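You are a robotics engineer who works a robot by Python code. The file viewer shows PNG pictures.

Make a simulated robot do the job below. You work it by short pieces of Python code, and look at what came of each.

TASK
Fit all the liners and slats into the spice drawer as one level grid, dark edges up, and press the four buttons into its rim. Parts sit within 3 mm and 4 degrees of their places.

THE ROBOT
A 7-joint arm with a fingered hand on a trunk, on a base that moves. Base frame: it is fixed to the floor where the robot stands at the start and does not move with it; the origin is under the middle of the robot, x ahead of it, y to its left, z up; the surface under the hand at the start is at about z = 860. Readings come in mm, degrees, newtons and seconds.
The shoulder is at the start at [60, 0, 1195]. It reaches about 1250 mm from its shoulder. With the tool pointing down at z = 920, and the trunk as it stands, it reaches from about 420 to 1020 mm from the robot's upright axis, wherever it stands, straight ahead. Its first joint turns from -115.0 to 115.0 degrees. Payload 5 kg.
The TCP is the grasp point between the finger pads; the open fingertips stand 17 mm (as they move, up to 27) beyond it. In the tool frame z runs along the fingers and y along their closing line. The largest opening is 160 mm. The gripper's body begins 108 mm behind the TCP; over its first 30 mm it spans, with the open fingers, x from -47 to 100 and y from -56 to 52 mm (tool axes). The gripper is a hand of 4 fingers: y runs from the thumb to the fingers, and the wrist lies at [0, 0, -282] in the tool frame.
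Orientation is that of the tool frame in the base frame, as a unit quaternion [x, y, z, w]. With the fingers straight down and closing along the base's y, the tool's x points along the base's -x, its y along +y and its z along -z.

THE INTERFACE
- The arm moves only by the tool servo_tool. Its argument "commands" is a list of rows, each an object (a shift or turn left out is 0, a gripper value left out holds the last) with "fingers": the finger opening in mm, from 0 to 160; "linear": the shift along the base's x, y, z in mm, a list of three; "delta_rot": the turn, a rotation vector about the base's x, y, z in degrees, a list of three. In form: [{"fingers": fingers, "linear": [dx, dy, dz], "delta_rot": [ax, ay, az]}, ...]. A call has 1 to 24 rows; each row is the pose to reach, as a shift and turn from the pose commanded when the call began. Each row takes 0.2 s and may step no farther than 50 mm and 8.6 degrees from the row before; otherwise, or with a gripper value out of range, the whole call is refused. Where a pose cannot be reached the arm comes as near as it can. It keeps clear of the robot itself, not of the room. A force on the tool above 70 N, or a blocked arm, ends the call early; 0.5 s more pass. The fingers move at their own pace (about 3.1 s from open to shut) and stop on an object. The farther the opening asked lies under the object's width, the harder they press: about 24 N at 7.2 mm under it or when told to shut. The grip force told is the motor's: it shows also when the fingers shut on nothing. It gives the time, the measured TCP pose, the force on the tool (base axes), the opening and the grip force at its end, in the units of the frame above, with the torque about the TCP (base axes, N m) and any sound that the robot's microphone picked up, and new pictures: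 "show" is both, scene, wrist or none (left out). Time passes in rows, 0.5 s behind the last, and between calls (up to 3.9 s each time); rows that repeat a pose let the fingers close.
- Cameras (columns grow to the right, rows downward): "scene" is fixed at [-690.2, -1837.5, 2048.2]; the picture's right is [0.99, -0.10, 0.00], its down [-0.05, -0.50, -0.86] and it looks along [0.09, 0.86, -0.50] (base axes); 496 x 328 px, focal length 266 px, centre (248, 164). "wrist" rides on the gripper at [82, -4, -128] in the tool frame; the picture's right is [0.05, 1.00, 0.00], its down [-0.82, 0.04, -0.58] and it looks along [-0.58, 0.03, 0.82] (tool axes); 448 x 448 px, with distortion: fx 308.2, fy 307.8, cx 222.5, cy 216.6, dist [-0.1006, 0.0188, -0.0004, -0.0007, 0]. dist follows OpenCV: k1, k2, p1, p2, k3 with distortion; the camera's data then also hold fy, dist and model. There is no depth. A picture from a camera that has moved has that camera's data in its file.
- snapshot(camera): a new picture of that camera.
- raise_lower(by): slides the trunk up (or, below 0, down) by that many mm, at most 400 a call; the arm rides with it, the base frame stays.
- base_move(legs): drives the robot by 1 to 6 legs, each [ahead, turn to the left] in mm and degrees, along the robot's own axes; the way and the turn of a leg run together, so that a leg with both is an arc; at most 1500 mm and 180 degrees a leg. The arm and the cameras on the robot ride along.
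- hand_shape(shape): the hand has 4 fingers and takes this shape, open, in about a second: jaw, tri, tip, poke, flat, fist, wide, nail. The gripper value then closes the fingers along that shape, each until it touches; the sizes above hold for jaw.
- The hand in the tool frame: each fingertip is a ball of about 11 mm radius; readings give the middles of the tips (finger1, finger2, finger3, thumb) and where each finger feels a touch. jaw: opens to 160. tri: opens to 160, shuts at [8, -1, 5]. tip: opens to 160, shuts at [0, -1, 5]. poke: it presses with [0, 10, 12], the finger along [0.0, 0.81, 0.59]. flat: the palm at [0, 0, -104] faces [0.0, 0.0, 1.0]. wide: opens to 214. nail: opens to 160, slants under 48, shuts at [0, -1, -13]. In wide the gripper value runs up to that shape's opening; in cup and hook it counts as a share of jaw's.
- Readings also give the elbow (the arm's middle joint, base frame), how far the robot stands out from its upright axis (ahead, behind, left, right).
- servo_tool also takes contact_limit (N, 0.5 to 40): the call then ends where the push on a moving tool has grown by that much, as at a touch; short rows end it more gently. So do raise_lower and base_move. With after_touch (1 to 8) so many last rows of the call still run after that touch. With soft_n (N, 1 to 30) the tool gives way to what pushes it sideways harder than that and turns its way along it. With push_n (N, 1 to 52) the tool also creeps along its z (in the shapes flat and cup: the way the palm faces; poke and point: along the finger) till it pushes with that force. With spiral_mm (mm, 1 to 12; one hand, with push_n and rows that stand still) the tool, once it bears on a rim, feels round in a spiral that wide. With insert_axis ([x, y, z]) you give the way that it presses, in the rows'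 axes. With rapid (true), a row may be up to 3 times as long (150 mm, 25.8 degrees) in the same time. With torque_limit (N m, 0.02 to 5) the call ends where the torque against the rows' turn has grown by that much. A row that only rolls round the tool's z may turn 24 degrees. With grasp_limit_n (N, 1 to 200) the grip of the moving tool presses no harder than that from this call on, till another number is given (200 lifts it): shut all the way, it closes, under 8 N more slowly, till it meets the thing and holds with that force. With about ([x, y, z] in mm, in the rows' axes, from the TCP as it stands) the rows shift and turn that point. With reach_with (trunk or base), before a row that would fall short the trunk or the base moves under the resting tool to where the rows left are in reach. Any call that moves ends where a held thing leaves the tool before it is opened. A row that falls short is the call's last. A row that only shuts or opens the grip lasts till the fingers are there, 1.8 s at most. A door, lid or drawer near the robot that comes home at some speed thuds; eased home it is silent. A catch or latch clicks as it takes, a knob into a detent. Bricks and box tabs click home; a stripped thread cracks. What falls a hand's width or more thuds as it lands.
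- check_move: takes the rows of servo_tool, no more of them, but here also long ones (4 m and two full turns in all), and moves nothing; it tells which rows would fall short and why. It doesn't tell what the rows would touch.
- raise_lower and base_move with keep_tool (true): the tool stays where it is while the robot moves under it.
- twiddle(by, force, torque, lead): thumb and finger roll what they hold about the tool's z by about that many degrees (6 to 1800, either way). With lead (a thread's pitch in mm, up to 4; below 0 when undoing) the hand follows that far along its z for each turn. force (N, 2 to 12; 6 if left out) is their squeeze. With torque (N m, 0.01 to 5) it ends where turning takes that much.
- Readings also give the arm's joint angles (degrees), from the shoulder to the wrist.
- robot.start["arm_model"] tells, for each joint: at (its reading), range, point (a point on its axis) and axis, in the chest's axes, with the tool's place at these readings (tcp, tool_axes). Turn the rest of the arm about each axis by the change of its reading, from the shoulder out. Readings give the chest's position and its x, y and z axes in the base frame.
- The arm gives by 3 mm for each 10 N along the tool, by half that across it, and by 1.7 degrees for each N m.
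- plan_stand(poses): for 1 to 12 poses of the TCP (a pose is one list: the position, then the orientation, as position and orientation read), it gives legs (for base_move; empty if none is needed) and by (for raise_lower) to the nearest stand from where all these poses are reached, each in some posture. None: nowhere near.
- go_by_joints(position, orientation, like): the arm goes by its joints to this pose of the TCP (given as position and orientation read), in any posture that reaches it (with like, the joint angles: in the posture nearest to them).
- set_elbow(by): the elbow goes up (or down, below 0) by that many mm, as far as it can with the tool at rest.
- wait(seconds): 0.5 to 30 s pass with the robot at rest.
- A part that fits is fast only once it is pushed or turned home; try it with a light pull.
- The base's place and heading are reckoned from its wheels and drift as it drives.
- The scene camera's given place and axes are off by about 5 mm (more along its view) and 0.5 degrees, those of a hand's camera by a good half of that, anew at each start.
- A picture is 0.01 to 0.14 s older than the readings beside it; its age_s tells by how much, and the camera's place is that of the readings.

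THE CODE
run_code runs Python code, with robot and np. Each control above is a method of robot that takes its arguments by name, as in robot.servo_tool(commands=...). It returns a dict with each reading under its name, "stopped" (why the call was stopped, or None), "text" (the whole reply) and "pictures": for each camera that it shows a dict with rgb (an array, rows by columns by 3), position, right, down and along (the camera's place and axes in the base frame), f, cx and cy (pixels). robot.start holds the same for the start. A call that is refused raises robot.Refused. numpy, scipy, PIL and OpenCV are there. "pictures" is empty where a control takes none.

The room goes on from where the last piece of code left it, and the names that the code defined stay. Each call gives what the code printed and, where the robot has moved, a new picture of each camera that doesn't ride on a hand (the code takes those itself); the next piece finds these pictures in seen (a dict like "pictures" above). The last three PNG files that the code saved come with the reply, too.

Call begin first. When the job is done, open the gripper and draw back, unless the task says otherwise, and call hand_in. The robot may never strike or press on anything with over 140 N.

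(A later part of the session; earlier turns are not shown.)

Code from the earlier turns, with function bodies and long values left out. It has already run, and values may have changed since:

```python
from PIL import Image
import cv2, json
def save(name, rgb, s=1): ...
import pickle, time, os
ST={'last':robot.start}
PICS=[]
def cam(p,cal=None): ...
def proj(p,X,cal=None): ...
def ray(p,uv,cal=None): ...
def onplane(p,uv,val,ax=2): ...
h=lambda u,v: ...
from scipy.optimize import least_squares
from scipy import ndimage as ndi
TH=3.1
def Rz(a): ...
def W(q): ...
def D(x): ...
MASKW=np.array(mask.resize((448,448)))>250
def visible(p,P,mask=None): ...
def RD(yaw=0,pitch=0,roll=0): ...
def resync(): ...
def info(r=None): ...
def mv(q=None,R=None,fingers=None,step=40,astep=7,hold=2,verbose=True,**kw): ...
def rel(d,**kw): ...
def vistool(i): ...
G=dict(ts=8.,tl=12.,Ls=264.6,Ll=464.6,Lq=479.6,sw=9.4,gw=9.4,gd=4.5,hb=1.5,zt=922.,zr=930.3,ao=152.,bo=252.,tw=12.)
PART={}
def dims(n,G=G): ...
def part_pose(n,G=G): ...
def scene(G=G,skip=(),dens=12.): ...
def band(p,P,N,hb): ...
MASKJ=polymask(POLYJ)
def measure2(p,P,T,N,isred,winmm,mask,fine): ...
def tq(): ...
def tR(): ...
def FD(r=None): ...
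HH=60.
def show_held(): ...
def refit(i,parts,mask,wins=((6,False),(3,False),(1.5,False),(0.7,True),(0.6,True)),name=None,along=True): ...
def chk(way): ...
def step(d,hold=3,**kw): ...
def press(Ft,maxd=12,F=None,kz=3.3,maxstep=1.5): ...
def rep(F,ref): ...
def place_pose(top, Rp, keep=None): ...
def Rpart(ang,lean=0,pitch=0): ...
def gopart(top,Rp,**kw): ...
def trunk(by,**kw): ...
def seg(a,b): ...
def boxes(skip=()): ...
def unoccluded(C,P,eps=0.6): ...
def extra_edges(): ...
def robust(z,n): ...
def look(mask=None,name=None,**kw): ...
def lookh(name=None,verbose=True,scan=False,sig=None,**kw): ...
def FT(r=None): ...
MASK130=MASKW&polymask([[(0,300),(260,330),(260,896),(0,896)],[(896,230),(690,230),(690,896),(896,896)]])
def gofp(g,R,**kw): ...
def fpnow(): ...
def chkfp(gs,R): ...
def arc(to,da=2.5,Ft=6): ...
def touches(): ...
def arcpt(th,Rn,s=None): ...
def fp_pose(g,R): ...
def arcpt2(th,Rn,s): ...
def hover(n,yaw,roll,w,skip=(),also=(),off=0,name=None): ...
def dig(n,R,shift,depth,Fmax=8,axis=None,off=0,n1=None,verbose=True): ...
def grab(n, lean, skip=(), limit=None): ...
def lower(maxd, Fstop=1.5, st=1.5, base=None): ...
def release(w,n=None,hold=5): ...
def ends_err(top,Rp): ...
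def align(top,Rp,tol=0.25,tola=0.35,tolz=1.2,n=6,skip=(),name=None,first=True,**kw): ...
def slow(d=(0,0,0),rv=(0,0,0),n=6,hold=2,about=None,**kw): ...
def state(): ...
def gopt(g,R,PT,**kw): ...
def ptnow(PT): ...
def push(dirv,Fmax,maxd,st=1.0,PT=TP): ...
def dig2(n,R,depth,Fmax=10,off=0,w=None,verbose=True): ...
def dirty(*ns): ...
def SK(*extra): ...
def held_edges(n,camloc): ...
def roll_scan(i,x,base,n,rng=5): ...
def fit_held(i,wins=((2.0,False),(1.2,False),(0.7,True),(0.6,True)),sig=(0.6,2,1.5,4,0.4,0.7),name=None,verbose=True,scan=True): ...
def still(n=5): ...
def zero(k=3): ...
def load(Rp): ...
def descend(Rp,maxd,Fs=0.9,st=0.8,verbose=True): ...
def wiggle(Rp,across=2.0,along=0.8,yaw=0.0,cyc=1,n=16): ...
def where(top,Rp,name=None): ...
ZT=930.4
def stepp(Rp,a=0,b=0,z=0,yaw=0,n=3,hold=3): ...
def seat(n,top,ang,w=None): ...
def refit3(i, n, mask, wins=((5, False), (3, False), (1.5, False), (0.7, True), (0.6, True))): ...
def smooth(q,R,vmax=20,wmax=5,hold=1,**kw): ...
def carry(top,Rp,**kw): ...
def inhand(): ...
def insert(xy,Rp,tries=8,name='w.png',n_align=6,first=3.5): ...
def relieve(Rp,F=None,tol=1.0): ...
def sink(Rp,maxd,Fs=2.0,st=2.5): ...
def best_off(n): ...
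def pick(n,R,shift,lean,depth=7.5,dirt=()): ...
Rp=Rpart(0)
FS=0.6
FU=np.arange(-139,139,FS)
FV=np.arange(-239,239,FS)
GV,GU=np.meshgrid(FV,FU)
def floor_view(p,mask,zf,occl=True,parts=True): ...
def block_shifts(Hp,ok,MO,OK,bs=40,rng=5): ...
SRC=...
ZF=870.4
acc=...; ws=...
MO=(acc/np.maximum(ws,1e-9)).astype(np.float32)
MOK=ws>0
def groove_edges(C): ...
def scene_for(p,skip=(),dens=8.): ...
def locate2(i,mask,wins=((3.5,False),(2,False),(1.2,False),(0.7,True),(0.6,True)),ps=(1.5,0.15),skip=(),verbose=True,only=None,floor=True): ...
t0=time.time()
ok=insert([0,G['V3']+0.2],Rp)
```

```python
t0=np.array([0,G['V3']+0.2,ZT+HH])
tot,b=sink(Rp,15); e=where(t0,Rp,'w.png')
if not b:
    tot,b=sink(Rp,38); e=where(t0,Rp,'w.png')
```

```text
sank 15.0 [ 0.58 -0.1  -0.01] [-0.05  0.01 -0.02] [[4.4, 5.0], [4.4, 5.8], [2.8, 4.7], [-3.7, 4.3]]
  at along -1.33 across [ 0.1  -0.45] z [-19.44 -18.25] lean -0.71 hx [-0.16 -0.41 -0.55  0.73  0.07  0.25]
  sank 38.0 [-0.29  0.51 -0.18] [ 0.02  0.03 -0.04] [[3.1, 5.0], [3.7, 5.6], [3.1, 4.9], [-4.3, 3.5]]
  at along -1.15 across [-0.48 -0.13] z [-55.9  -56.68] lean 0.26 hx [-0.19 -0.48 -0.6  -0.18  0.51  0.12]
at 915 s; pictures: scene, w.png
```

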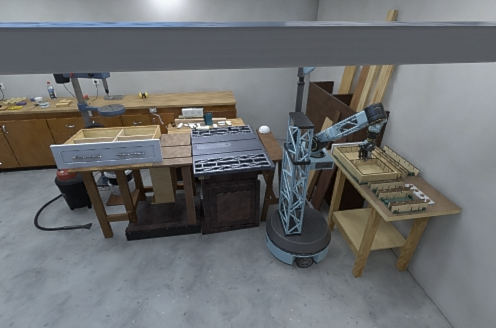

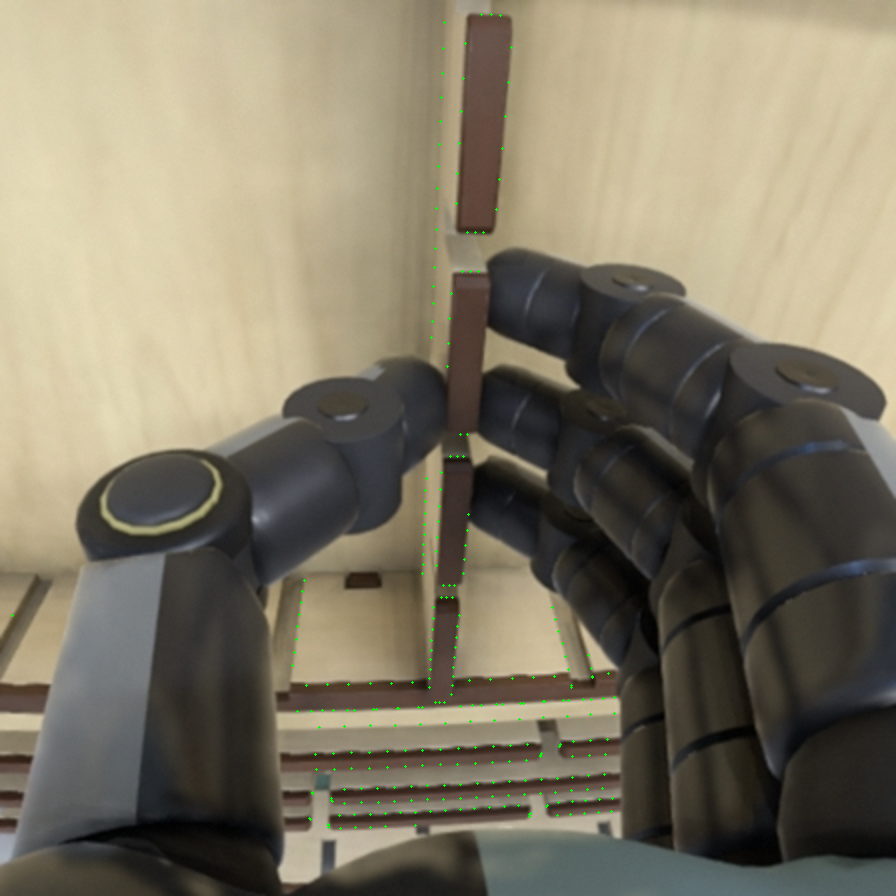

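```python
tot,b=sink(Rp,7,Fs=1.5,st=1.2); e=where(t0,Rp)
seat('S5',[0,G['V3']+0.2,ZT],0); ST['dirty'].discard('S5')
rel([0,0,25],verbose=False); rel([0,0,60],fingers=130,hold=10,verbose=False)
print(look(mask=MASK130,skip=SK(),name='w.png'))
print(part_pose('L5'), dims('L5'))
```

```text
sink blocked at 6.0 [0.26 0.29 3.45] [ 0.    0.04 -0.02] [[3.2, 5.3], [4.2, 4.8], [4.2, 4.9], [-4.4, 3.5]]
  at along -1.27 across [-0.22  0.14] z [-60.98 -60.37] lean -0.07 hx [-0.16 -0.47 -0.81  0.08  0.2   0.19]
released 9.5 [ 0.5  -0.03  1.16] []
  look 207 D [   5.89   -9.82 1009.85] bias [ 1.29 -2.59 -2.27] [-0.34 -0.14 -0.18] fix [-0.12  1.13  0.45 -0.24 -0.03  0.07] n 398 floor 137 med 0.25 fl 0.29 sd [0.15 0.17 0.07 0.03 0.02 0.02]
(array([   5.89,   -9.82, 1009.85]), Rotation.from_matrix(array([[-1.  , -0.05, -0.  ],
                            [-0.05,  1.  ,  0.07],
                            [-0.  ,  0.07, -1.  ]])))
(array([355.27,  -0.01, 923.81]), array([[-0., -1.,  0.],
       [ 1., -0.,  0.],
       [ 0.,  0.,  1.]])) (np.float64(463.9200289633698), 7.8, [np.float64(-175.94243738654384), np.float64(-119.84357605506445), np.float64(-67.95204921177111), np.float64(46.012476689923496), np.float64(111.98223115401532), np.float64(167.94359686569456)])
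at 924 s; pictures: scene, w.png
```

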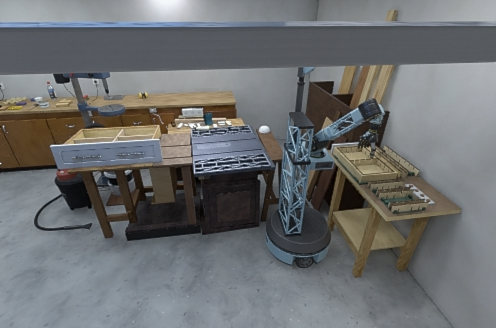

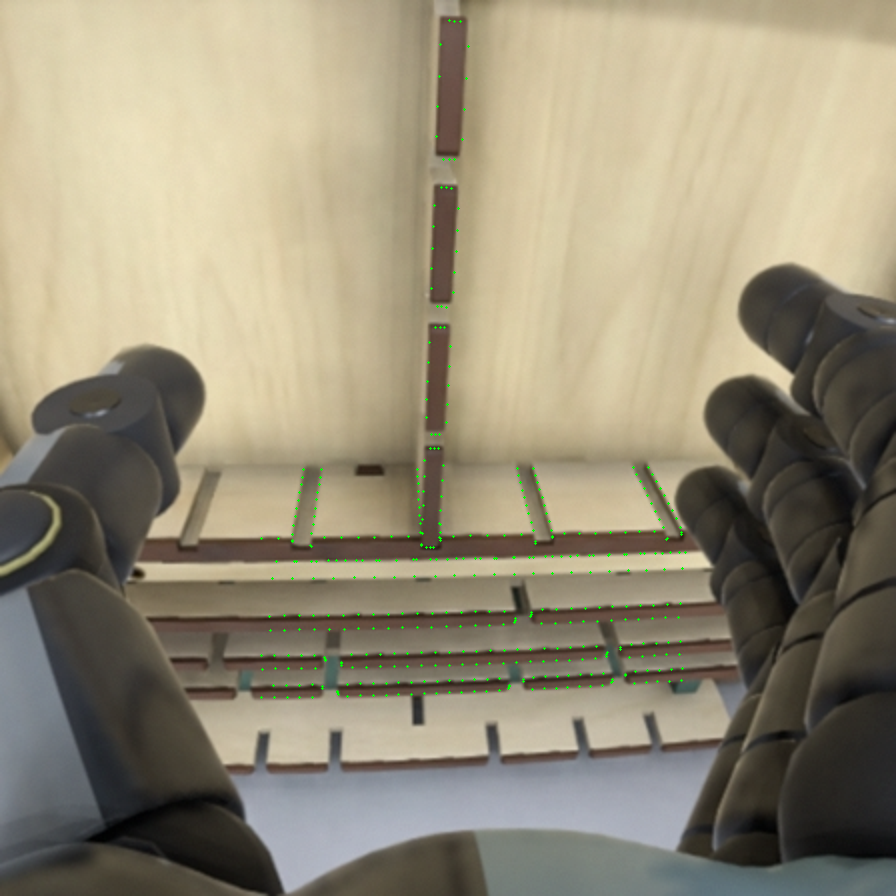

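```python
R=RD(-90,0,12)
print(chk([([230,0,1030],R),([270,0,1000],R),([335,0,925],RD(-90,0,32))]))
mv(fingers=9,hold=14,verbose=False)
smooth([200,0,1030],R,vmax=35,wmax=8)
smooth([275,0,1000],R)
print(look(skip=SK(),name='w.png',wins=((6,False),(3,False),(2,False),(1.2,False),(0.7,True)))); iA=ST['pic']
info()
Image.fromarray(PICS[iA]['rgb']).resize((1344,1344),Image.LANCZOS).save('w2.png')
```

```text
every row is in reach
fingertips at the last pose, as now bent (base frame): [[918.0, 103.0, 959.0], [919.0, 73.0, 958.0], [920.0, 43.0, 959.0], [788.0, 66.0, 880.0]]
  look 208 D [ 274.41    2.07 1000.95] bias [ 0.71 -0.52 -1.32] [-0.43  0.15  0.19] fix [ 0.34  1.58 -0.92 -0.13 -0.06  0.  ] n 142 floor 0 med 0.20 fl 0.00 sd [0.47 0.3  0.35 0.08 0.13 0.03]
(array([ 274.41,    2.07, 1000.95]), Rotation.from_matrix(array([[-0.06,  0.98,  0.2 ],
                            [ 1.  ,  0.06,  0.01],
                            [-0.  ,  0.2 , -0.98]])))
t936 D [ 275.07    1.16 1001.6 ] err [ 1.37 -1.43 -0.67] [-0.3   0.08  0.31] F [-0.07  0.6   0.6 ] T [0.01 0.01 0.03] w 9.5 g 0.1
at 936 s; pictures: scene, w.png, w2.png
```

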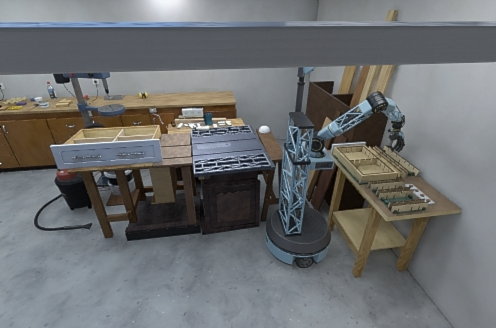

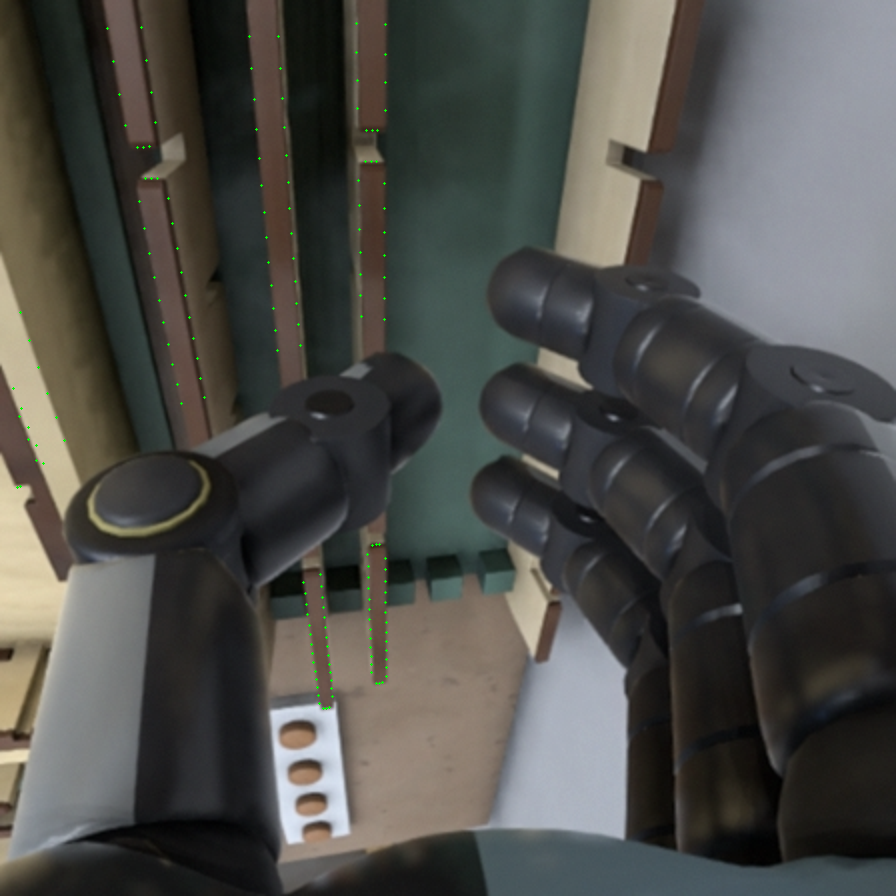

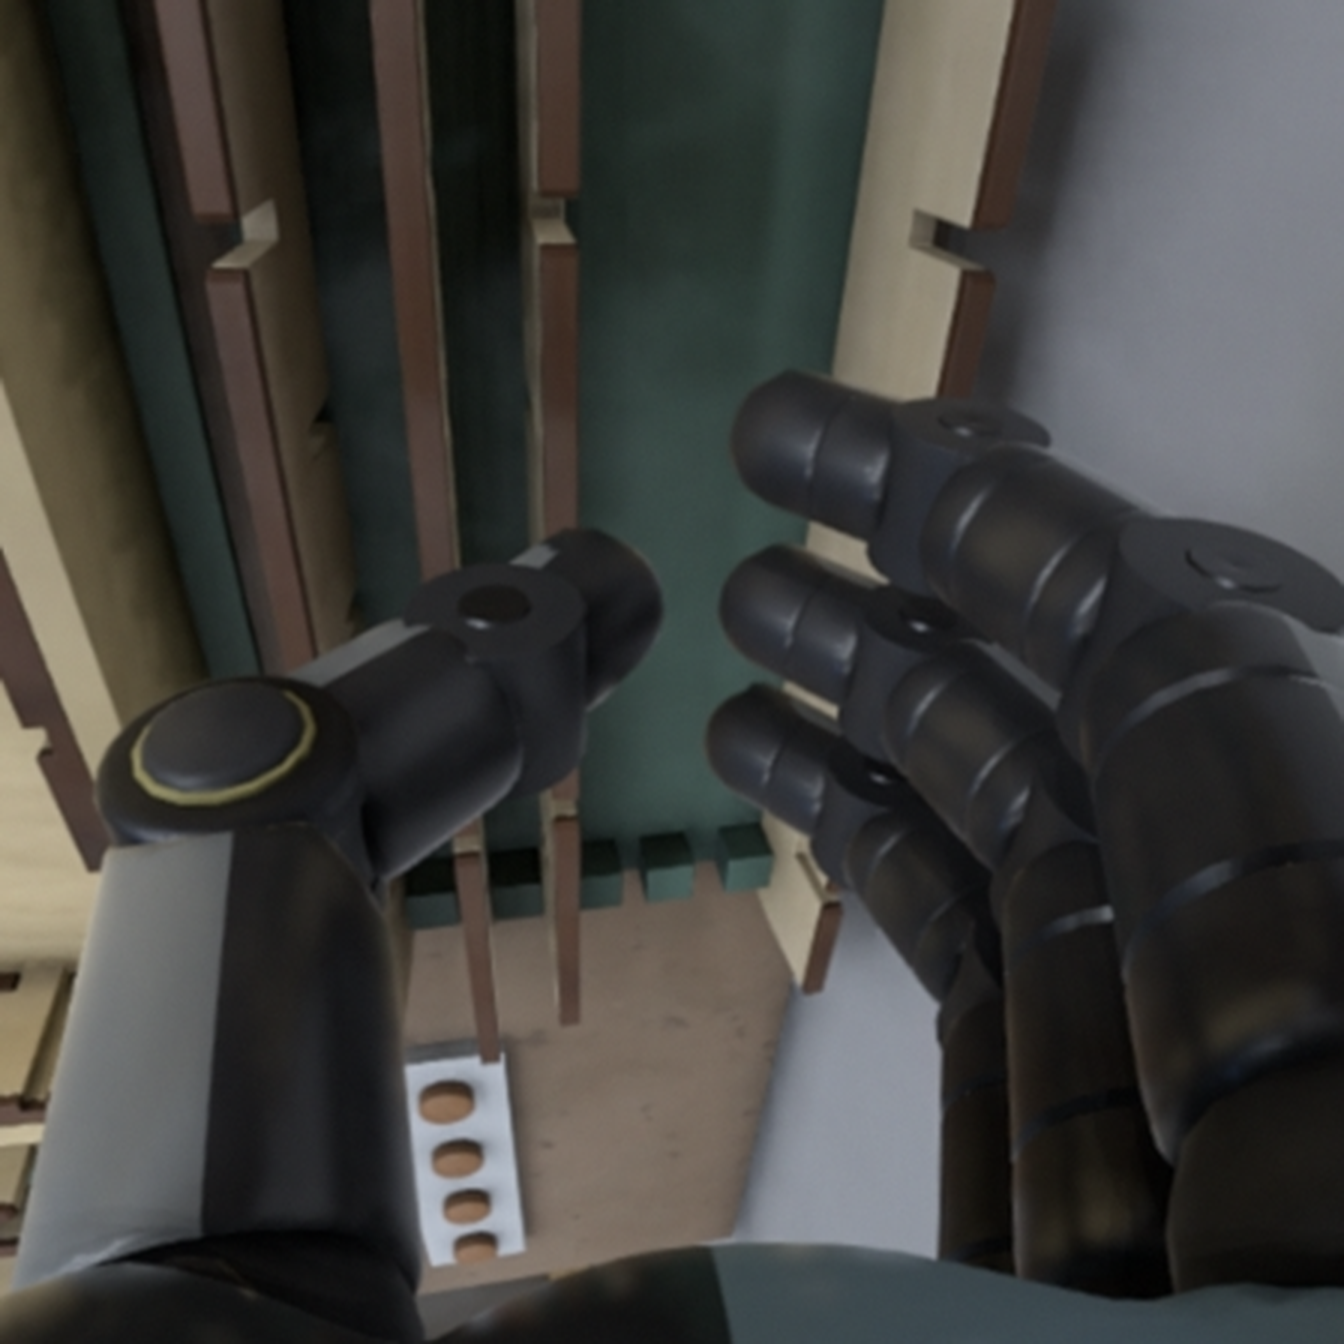

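```python
p=PICS[iA]
for uv in [(528,660),(510,740),(490,822)]: print('wall',D(onplane(p,h(*uv),860)))
refit(iA,['L5'],MASKJ,wins=((8,False),(4,False),(1.5,False),(0.7,True),(0.6,True)),name='w.png')
vp,vR=vistool(iA)
def toolpt(uv,xv):
    C,d=ray(p,h(*uv)); C=vR.inv().apply(C-vp); d=vR.inv().apply(d); t=(xv-C[0])/d[0]; return C+d*t
for nm,uv,xv in [('PIP',(821,376),42),('PIPedge',(748,368),42),('DIP',(643,281),41),('DIPedge',(699,290),41),('DIPedge2',(595,275),41),('tip',(530,292),30),('thumbIP',(330,403),12),('thumbIPe',(272,408),12),('thumbMP',(150,492),14),('thumbMPe',(65,530),12)]:
    print(nm,toolpt(uv,xv))
print(ST['last']['text'])
# comb blocks
for uv in [(480,567),(514,567),(481,592),(513,590),(428,572),(461,570)]: print(uv,D(onplane(p,h(*uv),881)))
for uv in [(584,20),(556,240)]: print('L5 foot',uv,D(onplane(p,h(*uv),863.8)))
```

```text
wall [ 385.09 -327.46  860.  ]
wall [ 386.14 -452.1   860.  ]
wall [ 386.41 -633.96  860.  ]
  refit L5 [359.24   0.4  923.81] ang 90.02 n 53 med 0.10
PIP [ 42.    51.24 -48.19]
PIPedge [ 42.    40.11 -46.94]
DIP [ 41.    34.2  -10.56]
DIPedge [ 41.    44.62 -13.53]
DIPedge2 [41.   24.92 -8.81]
tip [30.   15.25  8.12]
thumbIP [ 12.   -27.92 -14.31]
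thumbIPe [ 12.   -39.71 -17.12]
thumbMP [ 14.   -53.45 -47.5 ]
thumbMPe [ 12.   -65.15 -55.52]
t: 935.6
position: [791.5, 67.9, 1001.6]
orientation: [0.681, 0.725, 0.075, 0.07]
contact_force: [-0.1, 0.6, 0.6]
ft_torque: [0.01, 0.01, 0.03]
grip_width: 9.5
grasp_force: 0.1
shape: jaw
fingertips: [[30.6, 13.2, 6.5], [-0.1, 14.5, 5.9], [-30.8, 15.0, 6.3], [-0.3, -17.1, 4.1]]
joint angles: [29.9, 41.6, 50.8, 98.8, -45.3, 48.2, 36.0]
elbow: [384.2, -142.8, 1494.3]
joints allow a turn about the tool's z of: [220.0, -220.0]
trunk travel left (down, up): [-493.0, 497.0]
robot x, y, heading: [1.1, 0.4, 0.1]
stands out: [850.0, 310.0, 350.0, 350.0]
chest position: [1.3, -1.3, 1137.6]
chest axes: [[1.0, 0.0, -0.0001], [0.0, 1.0, 0.0], [0.0001, 0.0, 1.0]]
(480, 567) [ 328.22 -188.79  881.  ]
(514, 567) [ 349.96 -192.56  881.  ]
(481, 592) [ 330.98 -211.92  881.  ]
(513, 590) [ 352.05 -214.07  881.  ]
(428, 572) [ 296.64 -187.71  881.  ]
(461, 570) [ 316.61 -189.4   881.  ]
L5 foot (584, 20) [349.73  88.8  863.8 ]
L5 foot (556, 240) [351.25   1.67 863.8 ]
at 936 s; pictures: w.png
```

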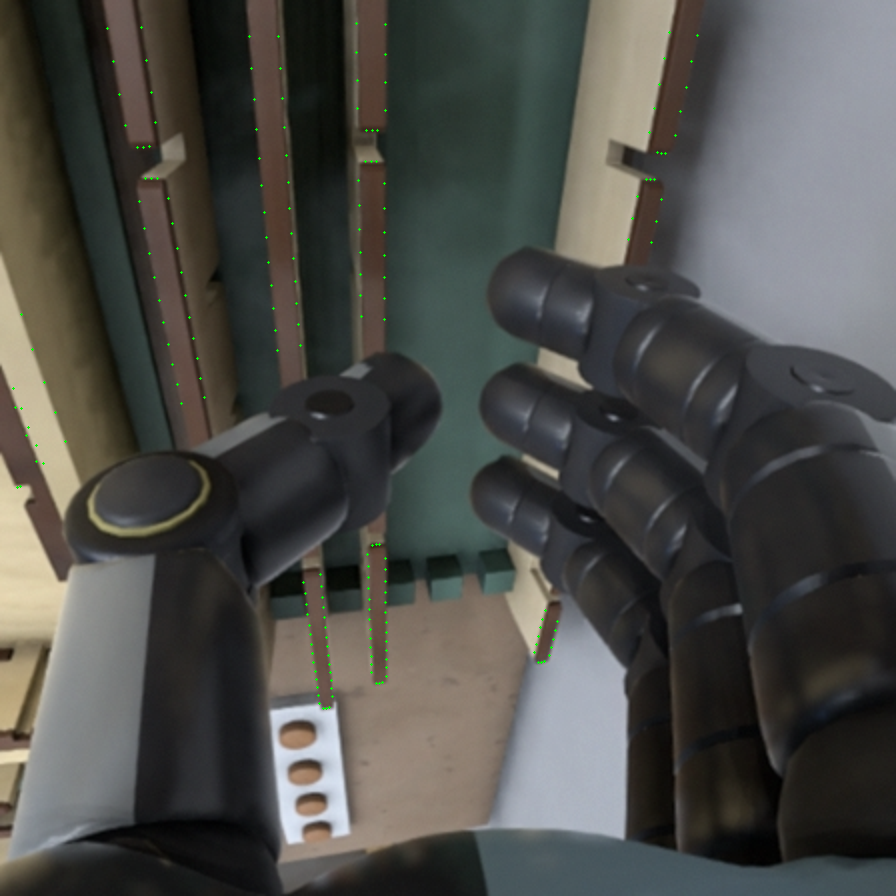

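```python
def tips():
    vp=tq(); Rv=tR(); return np.array([vp+Rv.apply(t)@Rz(TH) for t in ST['last']['fingertips']])
def gotip(g,R,k=1,**kw): return gopt(g,R,np.array(ST['last']['fingertips'][k]),**kw)
R=RD(-90,0,33)
mv(fingers=18,hold=5,verbose=False)
smooth([300,0,985],R)
gotip([345,0,955],R,step=15,verbose=False)
look(skip=SK(),wins=((5,False),(3,False),(2,False),(1.2,False),(0.7,True))); print(tips(),FD())
gotip([358,0,942],R,step=8,verbose=False)
ST['dirty'].discard('L5')
look(skip=SK(),name='w.png'); print(tips(),FD(),ST['last']['fingertips']); info()
```

```text
look 209 D [324.57   0.68 949.12] bias [ 0.78  0.56 -1.87] [-0.    0.26 -0.23] fix [ 0.05  0.47 -1.75 -0.14 -0.06  0.01] n 28 floor 0 med 0.16 fl 0.00 sd [0.35 0.39 0.69 0.14 0.15 0.08]
[[343.42  30.6  954.97]
 [345.08   0.89 954.41]
 [344.1  -30.2  953.69]
 [308.16   1.01 934.34]] [ 0.62  0.19 -0.62]
  look 210 D [337.94  -0.91 937.4 ] bias [ 1.22  0.06 -1.15] [-0.29 -0.02 -0.11] fix [-0.71  0.58 -0.59 -0.18 -0.06 -0.05] n 77 floor 0 med 0.15 fl 0.00 sd [0.3  0.19 0.31 0.07 0.14 0.05]
[[356.47  29.26 942.99]
 [358.42  -0.44 942.82]
 [357.72 -31.54 942.49]
 [321.63  -0.91 922.51]] [ 0.12 -0.25 -0.09] [[30.1, 18.7, 5.4], [0.4, 20.1, 6.7], [-30.7, 19.2, 6.7], [0.1, -21.8, 3.5]]
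t941 D [338.2   -1.86 938.1 ] err [ 1.49 -0.9  -0.44] [-0.11 -0.13 -0.14] F [ 0.12 -0.25 -0.09] T [0.03 0.03 0.  ] w 19.2 g 0.0
at 941 s; pictures: scene, w.png
```

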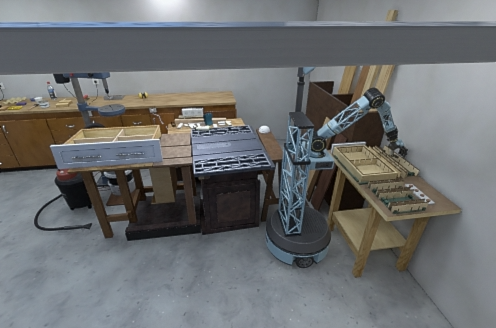

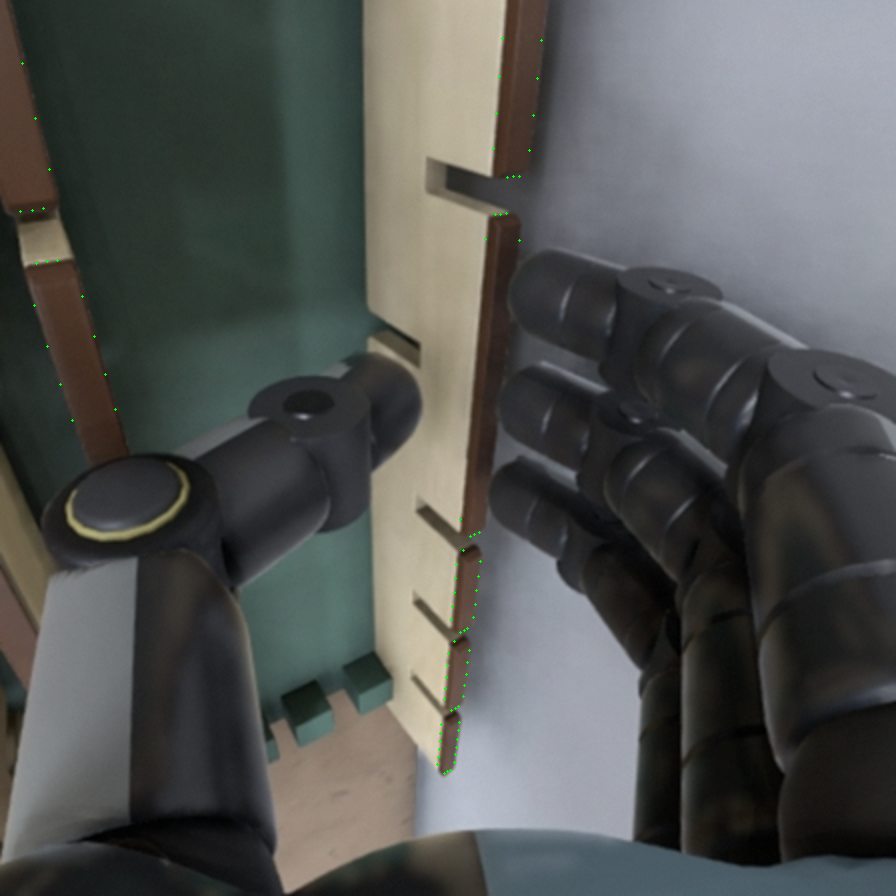

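```python
def st(): print(tips()[1],FD(),ST['last']['grip_width'],touches())
gotip([364.5,0,939],R,step=3,verbose=False); st()
for k in range(10):
    F=step([0,0,-1.0],hold=2); st()
    if F[2]>1.5 or F[0]<-1.5: break
for k in range(8):
    F=step([-1.2,0,0],hold=2)
    if F[2]<1.2: F=step([0,0,-0.6],hold=2)
    st()
    if F[0]>2.5: break
ST['dirty'].add('L5')
look(skip=SK()); refit(ST['pic'],['L5'],MASKJ,wins=((12,False),(6,False),(3,False),(1.5,False),(0.7,True)),name='w.png')
```

```text
[364.5   0.  939. ] [-0.16 -0.35  0.08] 19.2 []
[364.5   0.  938. ] [-0.19 -0.09 -0.12] 19.2 []
[364.5   0.  937. ] [ 0.17 -0.21 -0.04] 19.2 []
[364.5   0.  936. ] [-0.31  0.21 -0.42] 19.2 []
[364.5   0.  935. ] [-0.41  0.21  1.15] 19.2 [None, None, [14.5, 13.5], None]
[364.5   0.  934. ] [-0.   -0.04  2.25] 19.3 [[14.2, 13.5], [13.2, 13.3], [14.3, 13.9], None]
[363.3   0.  934. ] [0.47 0.35 2.99] 18.9 [[13.8, 13.8], [13.6, 14.3], [14.5, 14.3], None]
[362.1  -0.  934. ] [0.19 0.09 3.15] 18.8 [None, [14.0, 14.1], [14.1, 13.7], None]
[360.9  -0.  934. ] [-0.04 -0.44  2.48] 19.4 [None, [13.7, 13.8], [13.7, 14.1], None]
[358.86  -0.6  933.46] [ 0.22 -0.27  2.33] 19.3 [None, [13.2, 14.1], [13.2, 12.5], [-65.8, -37.1]]
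[357.99  -0.4  933.31] [ 0.49 -0.44  4.27] 18.6 [None, [14.5, 14.5], [14.2, 13.7], [-65.5, -36.3]]
[356.33  -0.4  933.85] [ 0.82 -0.17  3.52] 16.9 [None, [15.0, 14.0], [15.5, 14.5], [-63.5, -35.3]]
[355.13  -0.4  933.85] [ 1.23 -0.37  2.64] 19.7 [None, [13.8, 14.5], [14.2, 14.4], [-63.7, -36.4]]
[354.26  -0.2  933.7 ] [ 1.29 -0.04  5.09] 17.5 [None, [14.6, 14.5], [13.7, 14.1], [-64.2, -35.6]]
  look 211 D [334.89   0.47 930.69] bias [1.72 0.92 0.87] [-0.04  0.13  0.09] fix [ 1.3   1.42 -0.07 -0.16 -0.09 -0.04] n 13 floor 0 med 0.12 fl 0.00 sd [0.3  0.39 0.88 0.15 0.15 0.11]
  refit L5 [356.86   0.51 923.81] ang 90.10 n 91 med 0.18
at 953 s; pictures: scene, w.png
```

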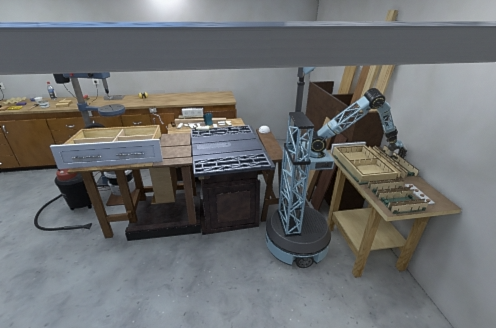

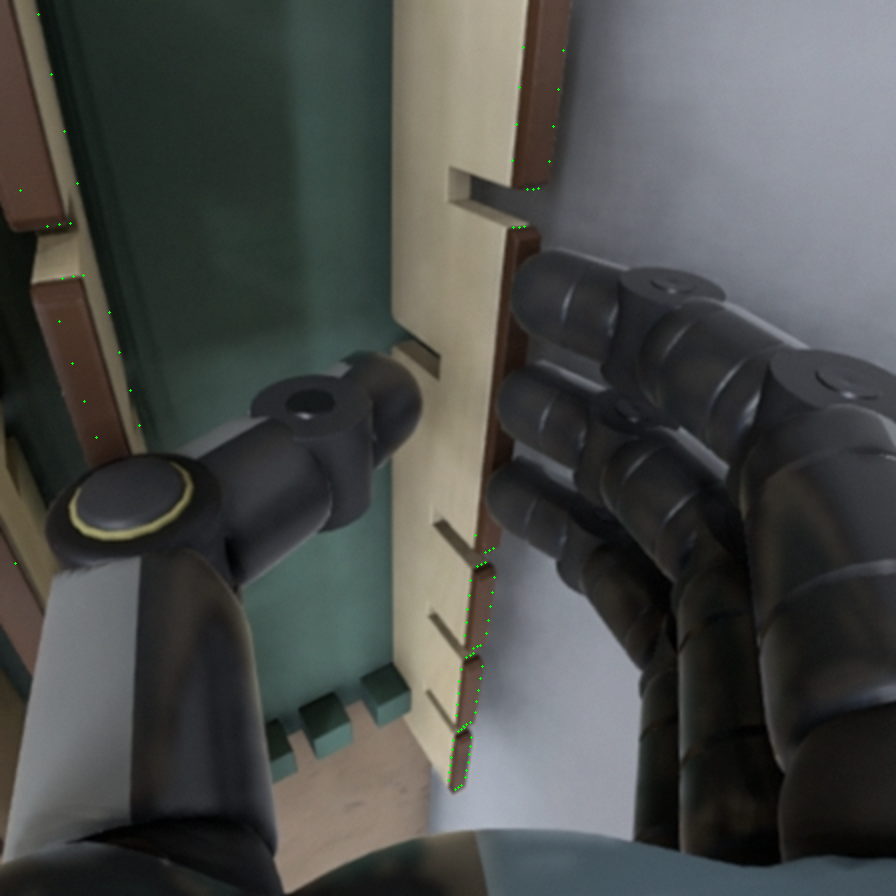

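```python
step([0,0,10],step=4); st()
smooth([275,0,1000],RD(-90,0,12))
dirty('L3','L5')
look(skip=SK(),wins=((6,False),(3,False),(2,False),(1.2,False),(0.7,True)))
refit(ST['pic'],['L5','L3','L2'],MASKJ,wins=((12,False),(6,False),(3,False),(1.5,False),(0.7,True)),name='w.png')
print(best_off('L3'), chk([([262,0,1000],RD(0,0,5)),([262,0,1000],RD(90,0,5)),([262,0,925],RD(90,0,5)),([262,-260,925],RD(90,0,5))]))
```

```text
[354.66   0.91 945.84] [ 0.05 -0.17  0.14] 19.8 []
  look 212 D [274.15  -0.13 997.45] bias [ 0.87  0.79 -1.67] [-0.1   0.17  0.09] fix [ 1.4   0.5  -1.71 -0.18 -0.06 -0.1 ] n 93 floor 0 med 0.18 fl 0.00 sd [0.46 0.37 0.46 0.1  0.13 0.04]
  refit L5 [354.32   0.36 923.81] ang 90.00 n 56 med 0.07
  refit L3 [258.1    4.1  923.81] ang 89.99 n 87 med 0.16
  refit L2 [232.67 -13.97 923.81] ang -90.18 n 81 med 0.12
(np.float64(0.0), 7) every row is in reach
fingertips at the last pose, as now bent (base frame): [[774.0, -226.0, 921.0], [772.0, -196.0, 921.0], [772.0, -166.0, 921.0], [814.0, -193.0, 919.0]]
at 956 s; pictures: scene, w.png
```

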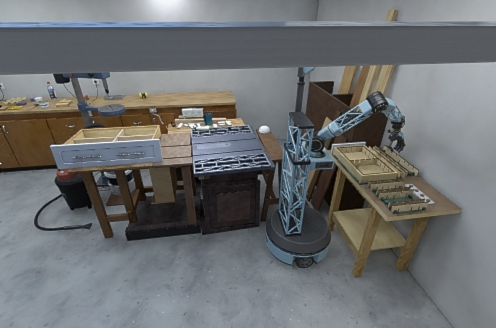

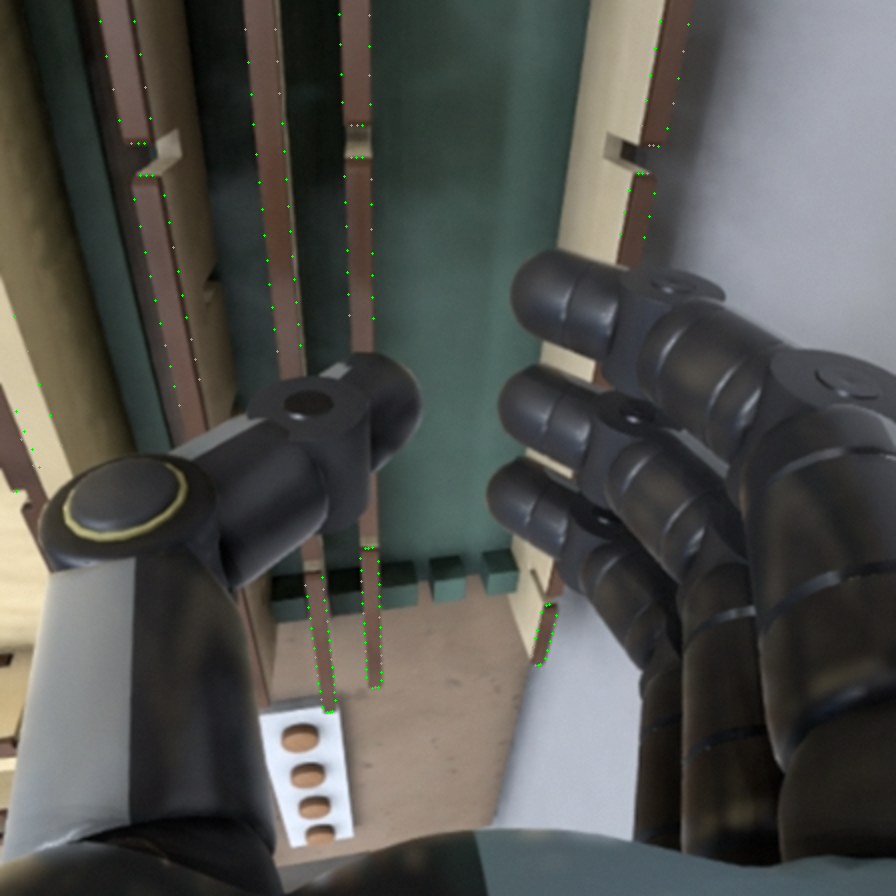

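```python
ST['dirty'].discard('L5')
R=RD(-90,0,-8)
smooth([245,50,975],R)
gotip([258.5,50,945],R,step=10,verbose=False)
look(skip=SK()); gotip([258.5,50.1,938],R,step=4,verbose=False); st(); print(tips())
F=press(4,maxd=9,maxstep=1.0); st()
for k in range(5):
    F=step([0,-3,0],hold=2); st()
    if abs(F[1])>6: break
look(skip=SK()); refit(ST['pic'],['L3'],MASKJ,wins=((3,False),(1.5,False),(0.7,True)),name='w.png')
```

```text
look 213 D [239.89  49.38 954.61] bias [ 0.58  0.57 -1.11] [-0.16  0.27  0.15] fix [ 2.14  3.19 -1.43 -0.15  0.31  0.03] n 215 floor 0 med 0.24 fl 0.00 sd [0.28 0.24 0.31 0.06 0.11 0.03]
[258.5  50.1 938. ] [-0.08 -0.21  0.05] 20.1 []
[[259.57  80.4  938.45]
 [258.5   50.1  938.  ]
 [258.68  19.   938.58]
 [218.28  49.6  945.67]]
[257.64  50.4  934.81] [ 0.32 -0.52  5.09] 19.7 [[16.8, 17.5], [16.9, 18.8], [17.0, 17.9], None]
[257.64  47.4  934.81] [-0.09  1.58  5.49] 19.7 [[17.6, 18.5], [17.3, 18.3], [18.7, 17.4], None]
[257.64  44.4  934.81] [-0.24  1.31  5.25] 19.5 [[18.2, 17.2], [17.3, 19.1], [17.1, 18.4], None]
[259.24  41.1  933.27] [-0.54  1.07  5.35] 19.0 [[18.4, 18.9], [19.0, 18.6], [17.6, 19.4], None]
[259.24  38.1  933.27] [-0.6   1.36  5.26] 19.2 [[18.6, 19.0], [18.1, 19.7], [17.6, 18.9], None]
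[258.54  35.2  934.78] [-0.51  1.4   4.96] 19.7 [None, [18.5, 18.6], [17.6, 17.9], None]
  look 214 D [241.2   35.07 945.94] bias [1.6  0.94 1.31] [-0.17  0.16  0.21] fix [ 3.18  2.32 -0.07 -0.1   0.25 -0.06] n 193 floor 0 med 0.20 fl 0.00 sd [0.26 0.23 0.3  0.06 0.11 0.03]
  refit L3 [259.28   3.91 923.81] ang 90.06 n 91 med 0.16
at 968 s; pictures: scene, w.png
```

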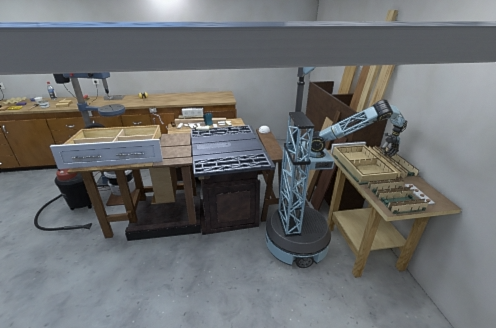

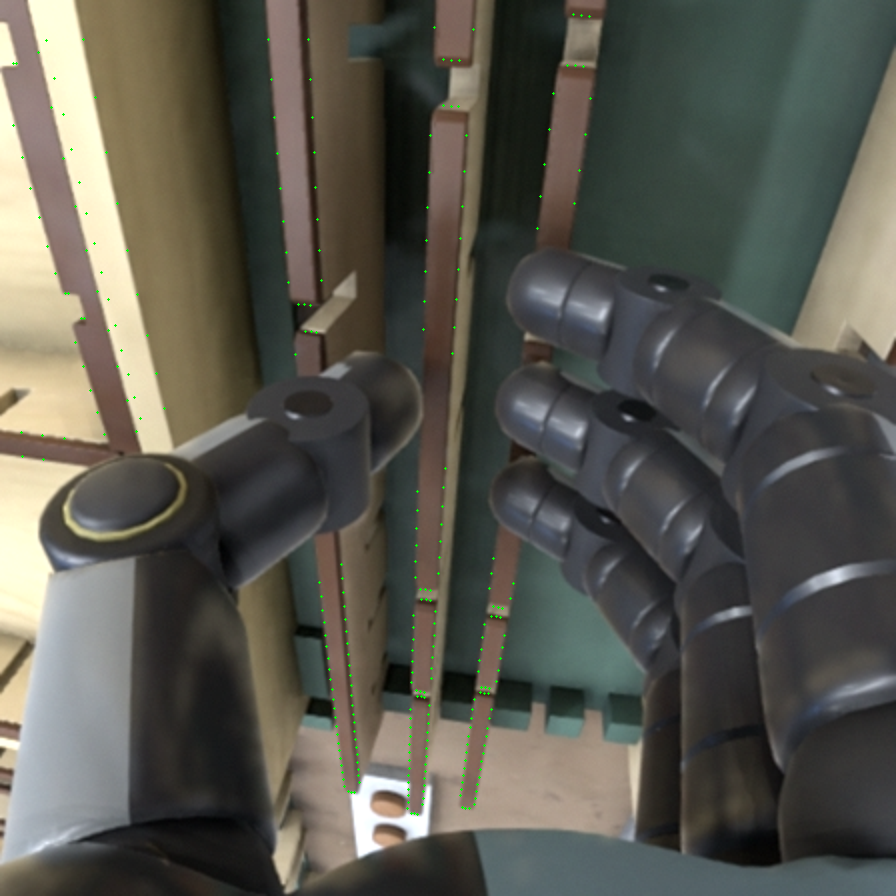

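```python
step([0,0,15],step=5)
smooth([240,20,1010],RD(-90,0,0),vmax=25)
mv(fingers=9,hold=3,verbose=False)
smooth([240,0,1010],RD(0,0,0),wmax=8); smooth([250,0,1000],RD(90,0,6),wmax=8)
ST['fix']=np.zeros(6)
R=hover('L3',90,6,9,skip=SK(),also=('L2',),name='w.png')
```

```text
look 215 D [262.05   2.27 995.71] bias [ 3.35 -0.7  -1.7 ] [-0.12  0.3  -0.11] fix [ 0.73 -1.4  -0.24 -0.05  0.14  0.04] n 98 floor 0 med 0.21 fl 0.00 sd [0.45 0.29 0.18 0.07 0.11 0.04]
  look 216 D [260.33   4.19 948.98] bias [ 3.39 -0.43 -1.45] [-0.01  0.22  0.11] fix [ 1.62  0.56 -0.99 -0.03 -0.01  0.06] n 73 floor 0 med 0.24 fl 0.00 sd [0.42 0.22 0.14 0.07 0.12 0.05]
  refit L3 [263.26   4.14 923.81] ang 90.00 n 108 med 0.26
  refit L2 [232.9  -14.41 923.81] ang -90.22 n 68 med 0.19
[35.7, 70.3, 78.3, 87.8, -65.3, 83.9, -135.7] [467.0, -240.8, 1295.4] [864.0, 310.0, 350.0, 350.0]
at 983 s; pictures: scene, w.png
```

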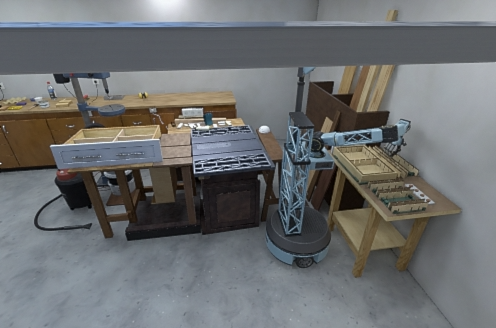

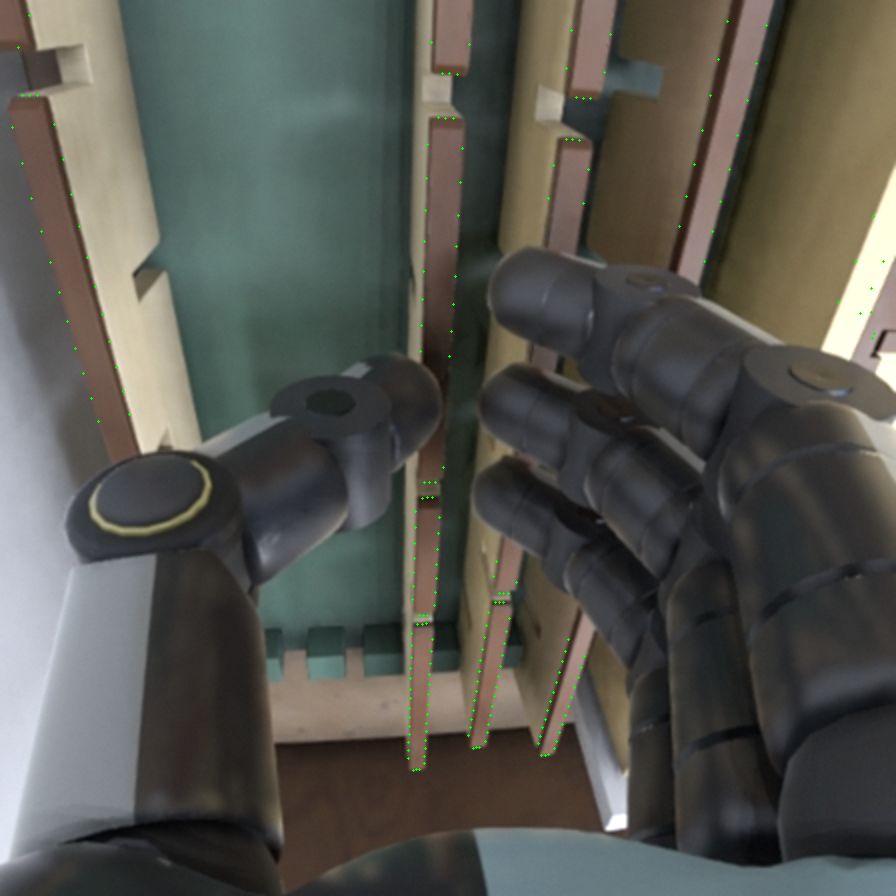

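```python
F=dig('L3',R,[1.5,0,0],7.5,off=0,verbose=False)
grab('L3',1.5,skip=SK())
F=step([0,0,3.5],step=1.5,hold=3); print(F,touches())
lookh('w.png',scan=True,skip=SK())
```

```text
[ 1.5  0.  -7.5] [-0.26 -0.48 -0.12] 8.5 [None, None, None, None]
closed 3.5 23.8 [[4.3, 5.9], [3.5, 4.4], [4.3, 5.0], [-3.9, 4.7]] [-0.67  0.11  0.19]
  look 217 D [265.5    5.18 920.59] bias [ 3.11  0.61 -2.08] [-0.01  0.19  0.33] fix [ 1.32  0.68 -0.64 -0.04 -0.06  0.07] n 64 floor 0 med 0.24 fl 0.00 sd [0.42 0.27 0.13 0.07 0.14 0.05]
in hand [ 1.03  1.93 -3.03] up [0.03 0.   1.  ]
[-0.47  0.54 -1.17] [[4.6, 6.5], [4.2, 5.6], [4.6, 5.4], [-4.7, 3.9]]
  held L3 x [-0.94 -0.35  0.88  0.27 -0.26 -0.05] o [ 0.1   1.58 -2.15] n 144 bot 52 med 0.24 sd [0.14 0.05 0.35 0.07 0.14 0.02]
  look 218 D [265.49   5.37 924.6 ] bias [ 3.1   0.8  -1.58] [0.05 0.09 0.31] fix [ 1.06  1.62 -1.29 -0.   -0.08  0.07] n 69 floor 0 med 0.22 fl 0.00 sd [0.43 0.28 0.13 0.07 0.13 0.06]
  part top [264.14   5.26 926.9 ] bottom ends [ 262.94 -226.36  865.63] [262.97 237.55 868.2 ] lean 1.13
at 1006 s; pictures: scene, w.png
```

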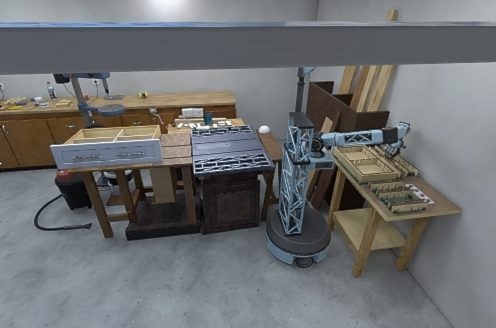

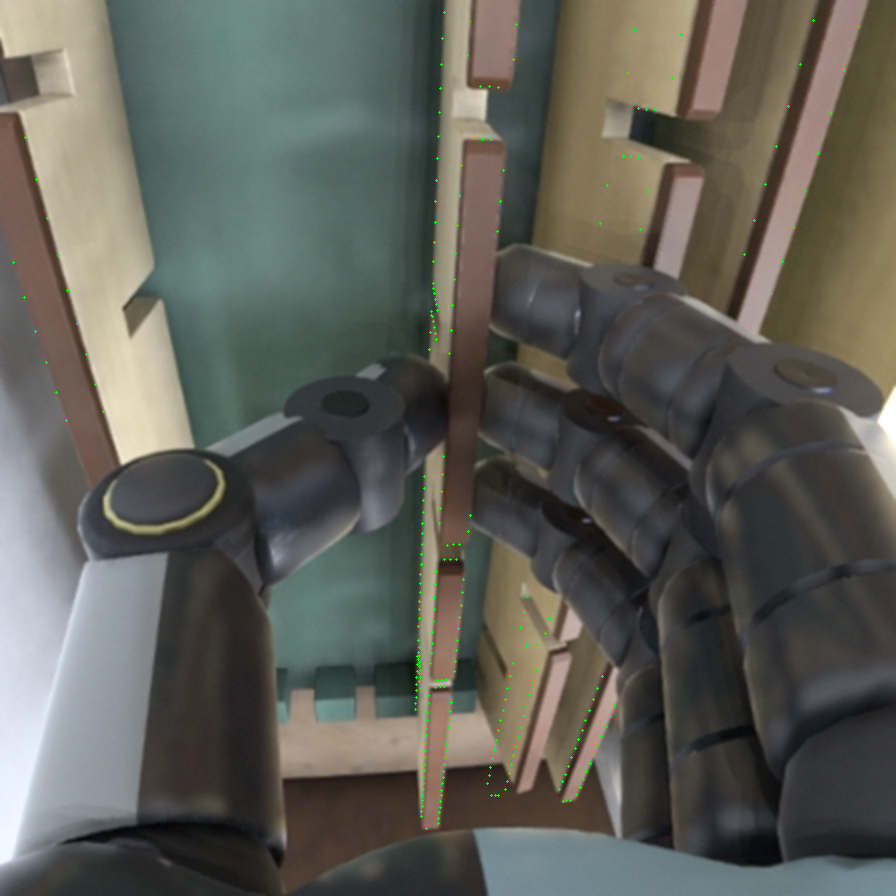

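```python
dirty('L2')
Rp=Rpart(90)
step([0,0,2],step=1,hold=3); zero(2)
tot=0
while tot<258:
    s=min(20,258-tot)
    r=slow([0,-s,0],n=5,hold=2,contact_limit=5); tot+=s
    F,T=load(Rp); print(tot,F,T,r['stopped'])
    if r['stopped']: resync(); break
    if abs(F[1])>1.0: F,T=stepp(Rp,0,np.clip(F[1]/3,-1,1),n=2)
    if abs(F[0])>3: break
lookh('w.png',skip=SK())
```

```text
zero [-0.23 -0.12 -1.52] [0.01 0.01 0.  ]
20 [-0.24  0.24  0.4 ] [-0.03  0.01 -0.04] None
40 [ 0.13 -0.52  0.28] [-0.03 -0.02 -0.01] None
60 [-0.12 -0.03  0.28] [-0.05 -0.03 -0.05] None
80 [0.13 0.53 0.21] [-0.05  0.03 -0.03] None
100 [-0.08  0.37  0.64] [-0.04  0.03 -0.04] None
120 [-0.72  0.09  0.16] [ 0.01  0.01 -0.04] None
140 [0.46 0.24 0.55] [ 0.03  0.02 -0.08] None
160 [ 0.34 -0.68  0.  ] [-0.07  0.02  0.01] None
180 [ 0.03 -0.15  0.33] [-0.02 -0.01  0.  ] None
200 [ 0.47 -0.14  0.62] [-0.03  0.01  0.  ] None
220 [ 0.35 -0.04  0.01] [ 0.04 -0.01 -0.02] None
240 [-0.26 -0.5  -0.12] [0.05 0.01 0.01] None
258 [ 0.31 -0.09 -0.21] [-0.04  0.01 -0.02] None
  held L3 x [-1.32 -0.36  1.72  0.5   0.03 -0.54] o [-0.29  1.57 -1.31] n 148 bot 54 med 0.20 sd [0.19 0.05 0.42 0.07 0.14 0.02]
  look 219 D [ 264.71 -254.06  924.68] bias [ 2.32 -0.63 -3.49] [0.04 0.05 0.43] fix [-0.5   0.87 -1.29 -0.07 -0.03  0.09] n 32 floor 0 med 0.20 fl 0.00 sd [0.93 1.5  1.2  0.13 0.15 0.12]
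  part top [ 263.28 -253.78  926.14] bottom ends [ 264.93 -485.66  865.84] [259.83 -21.77 866.45] lean 0.86
at 1031 s; pictures: scene, w.png
```

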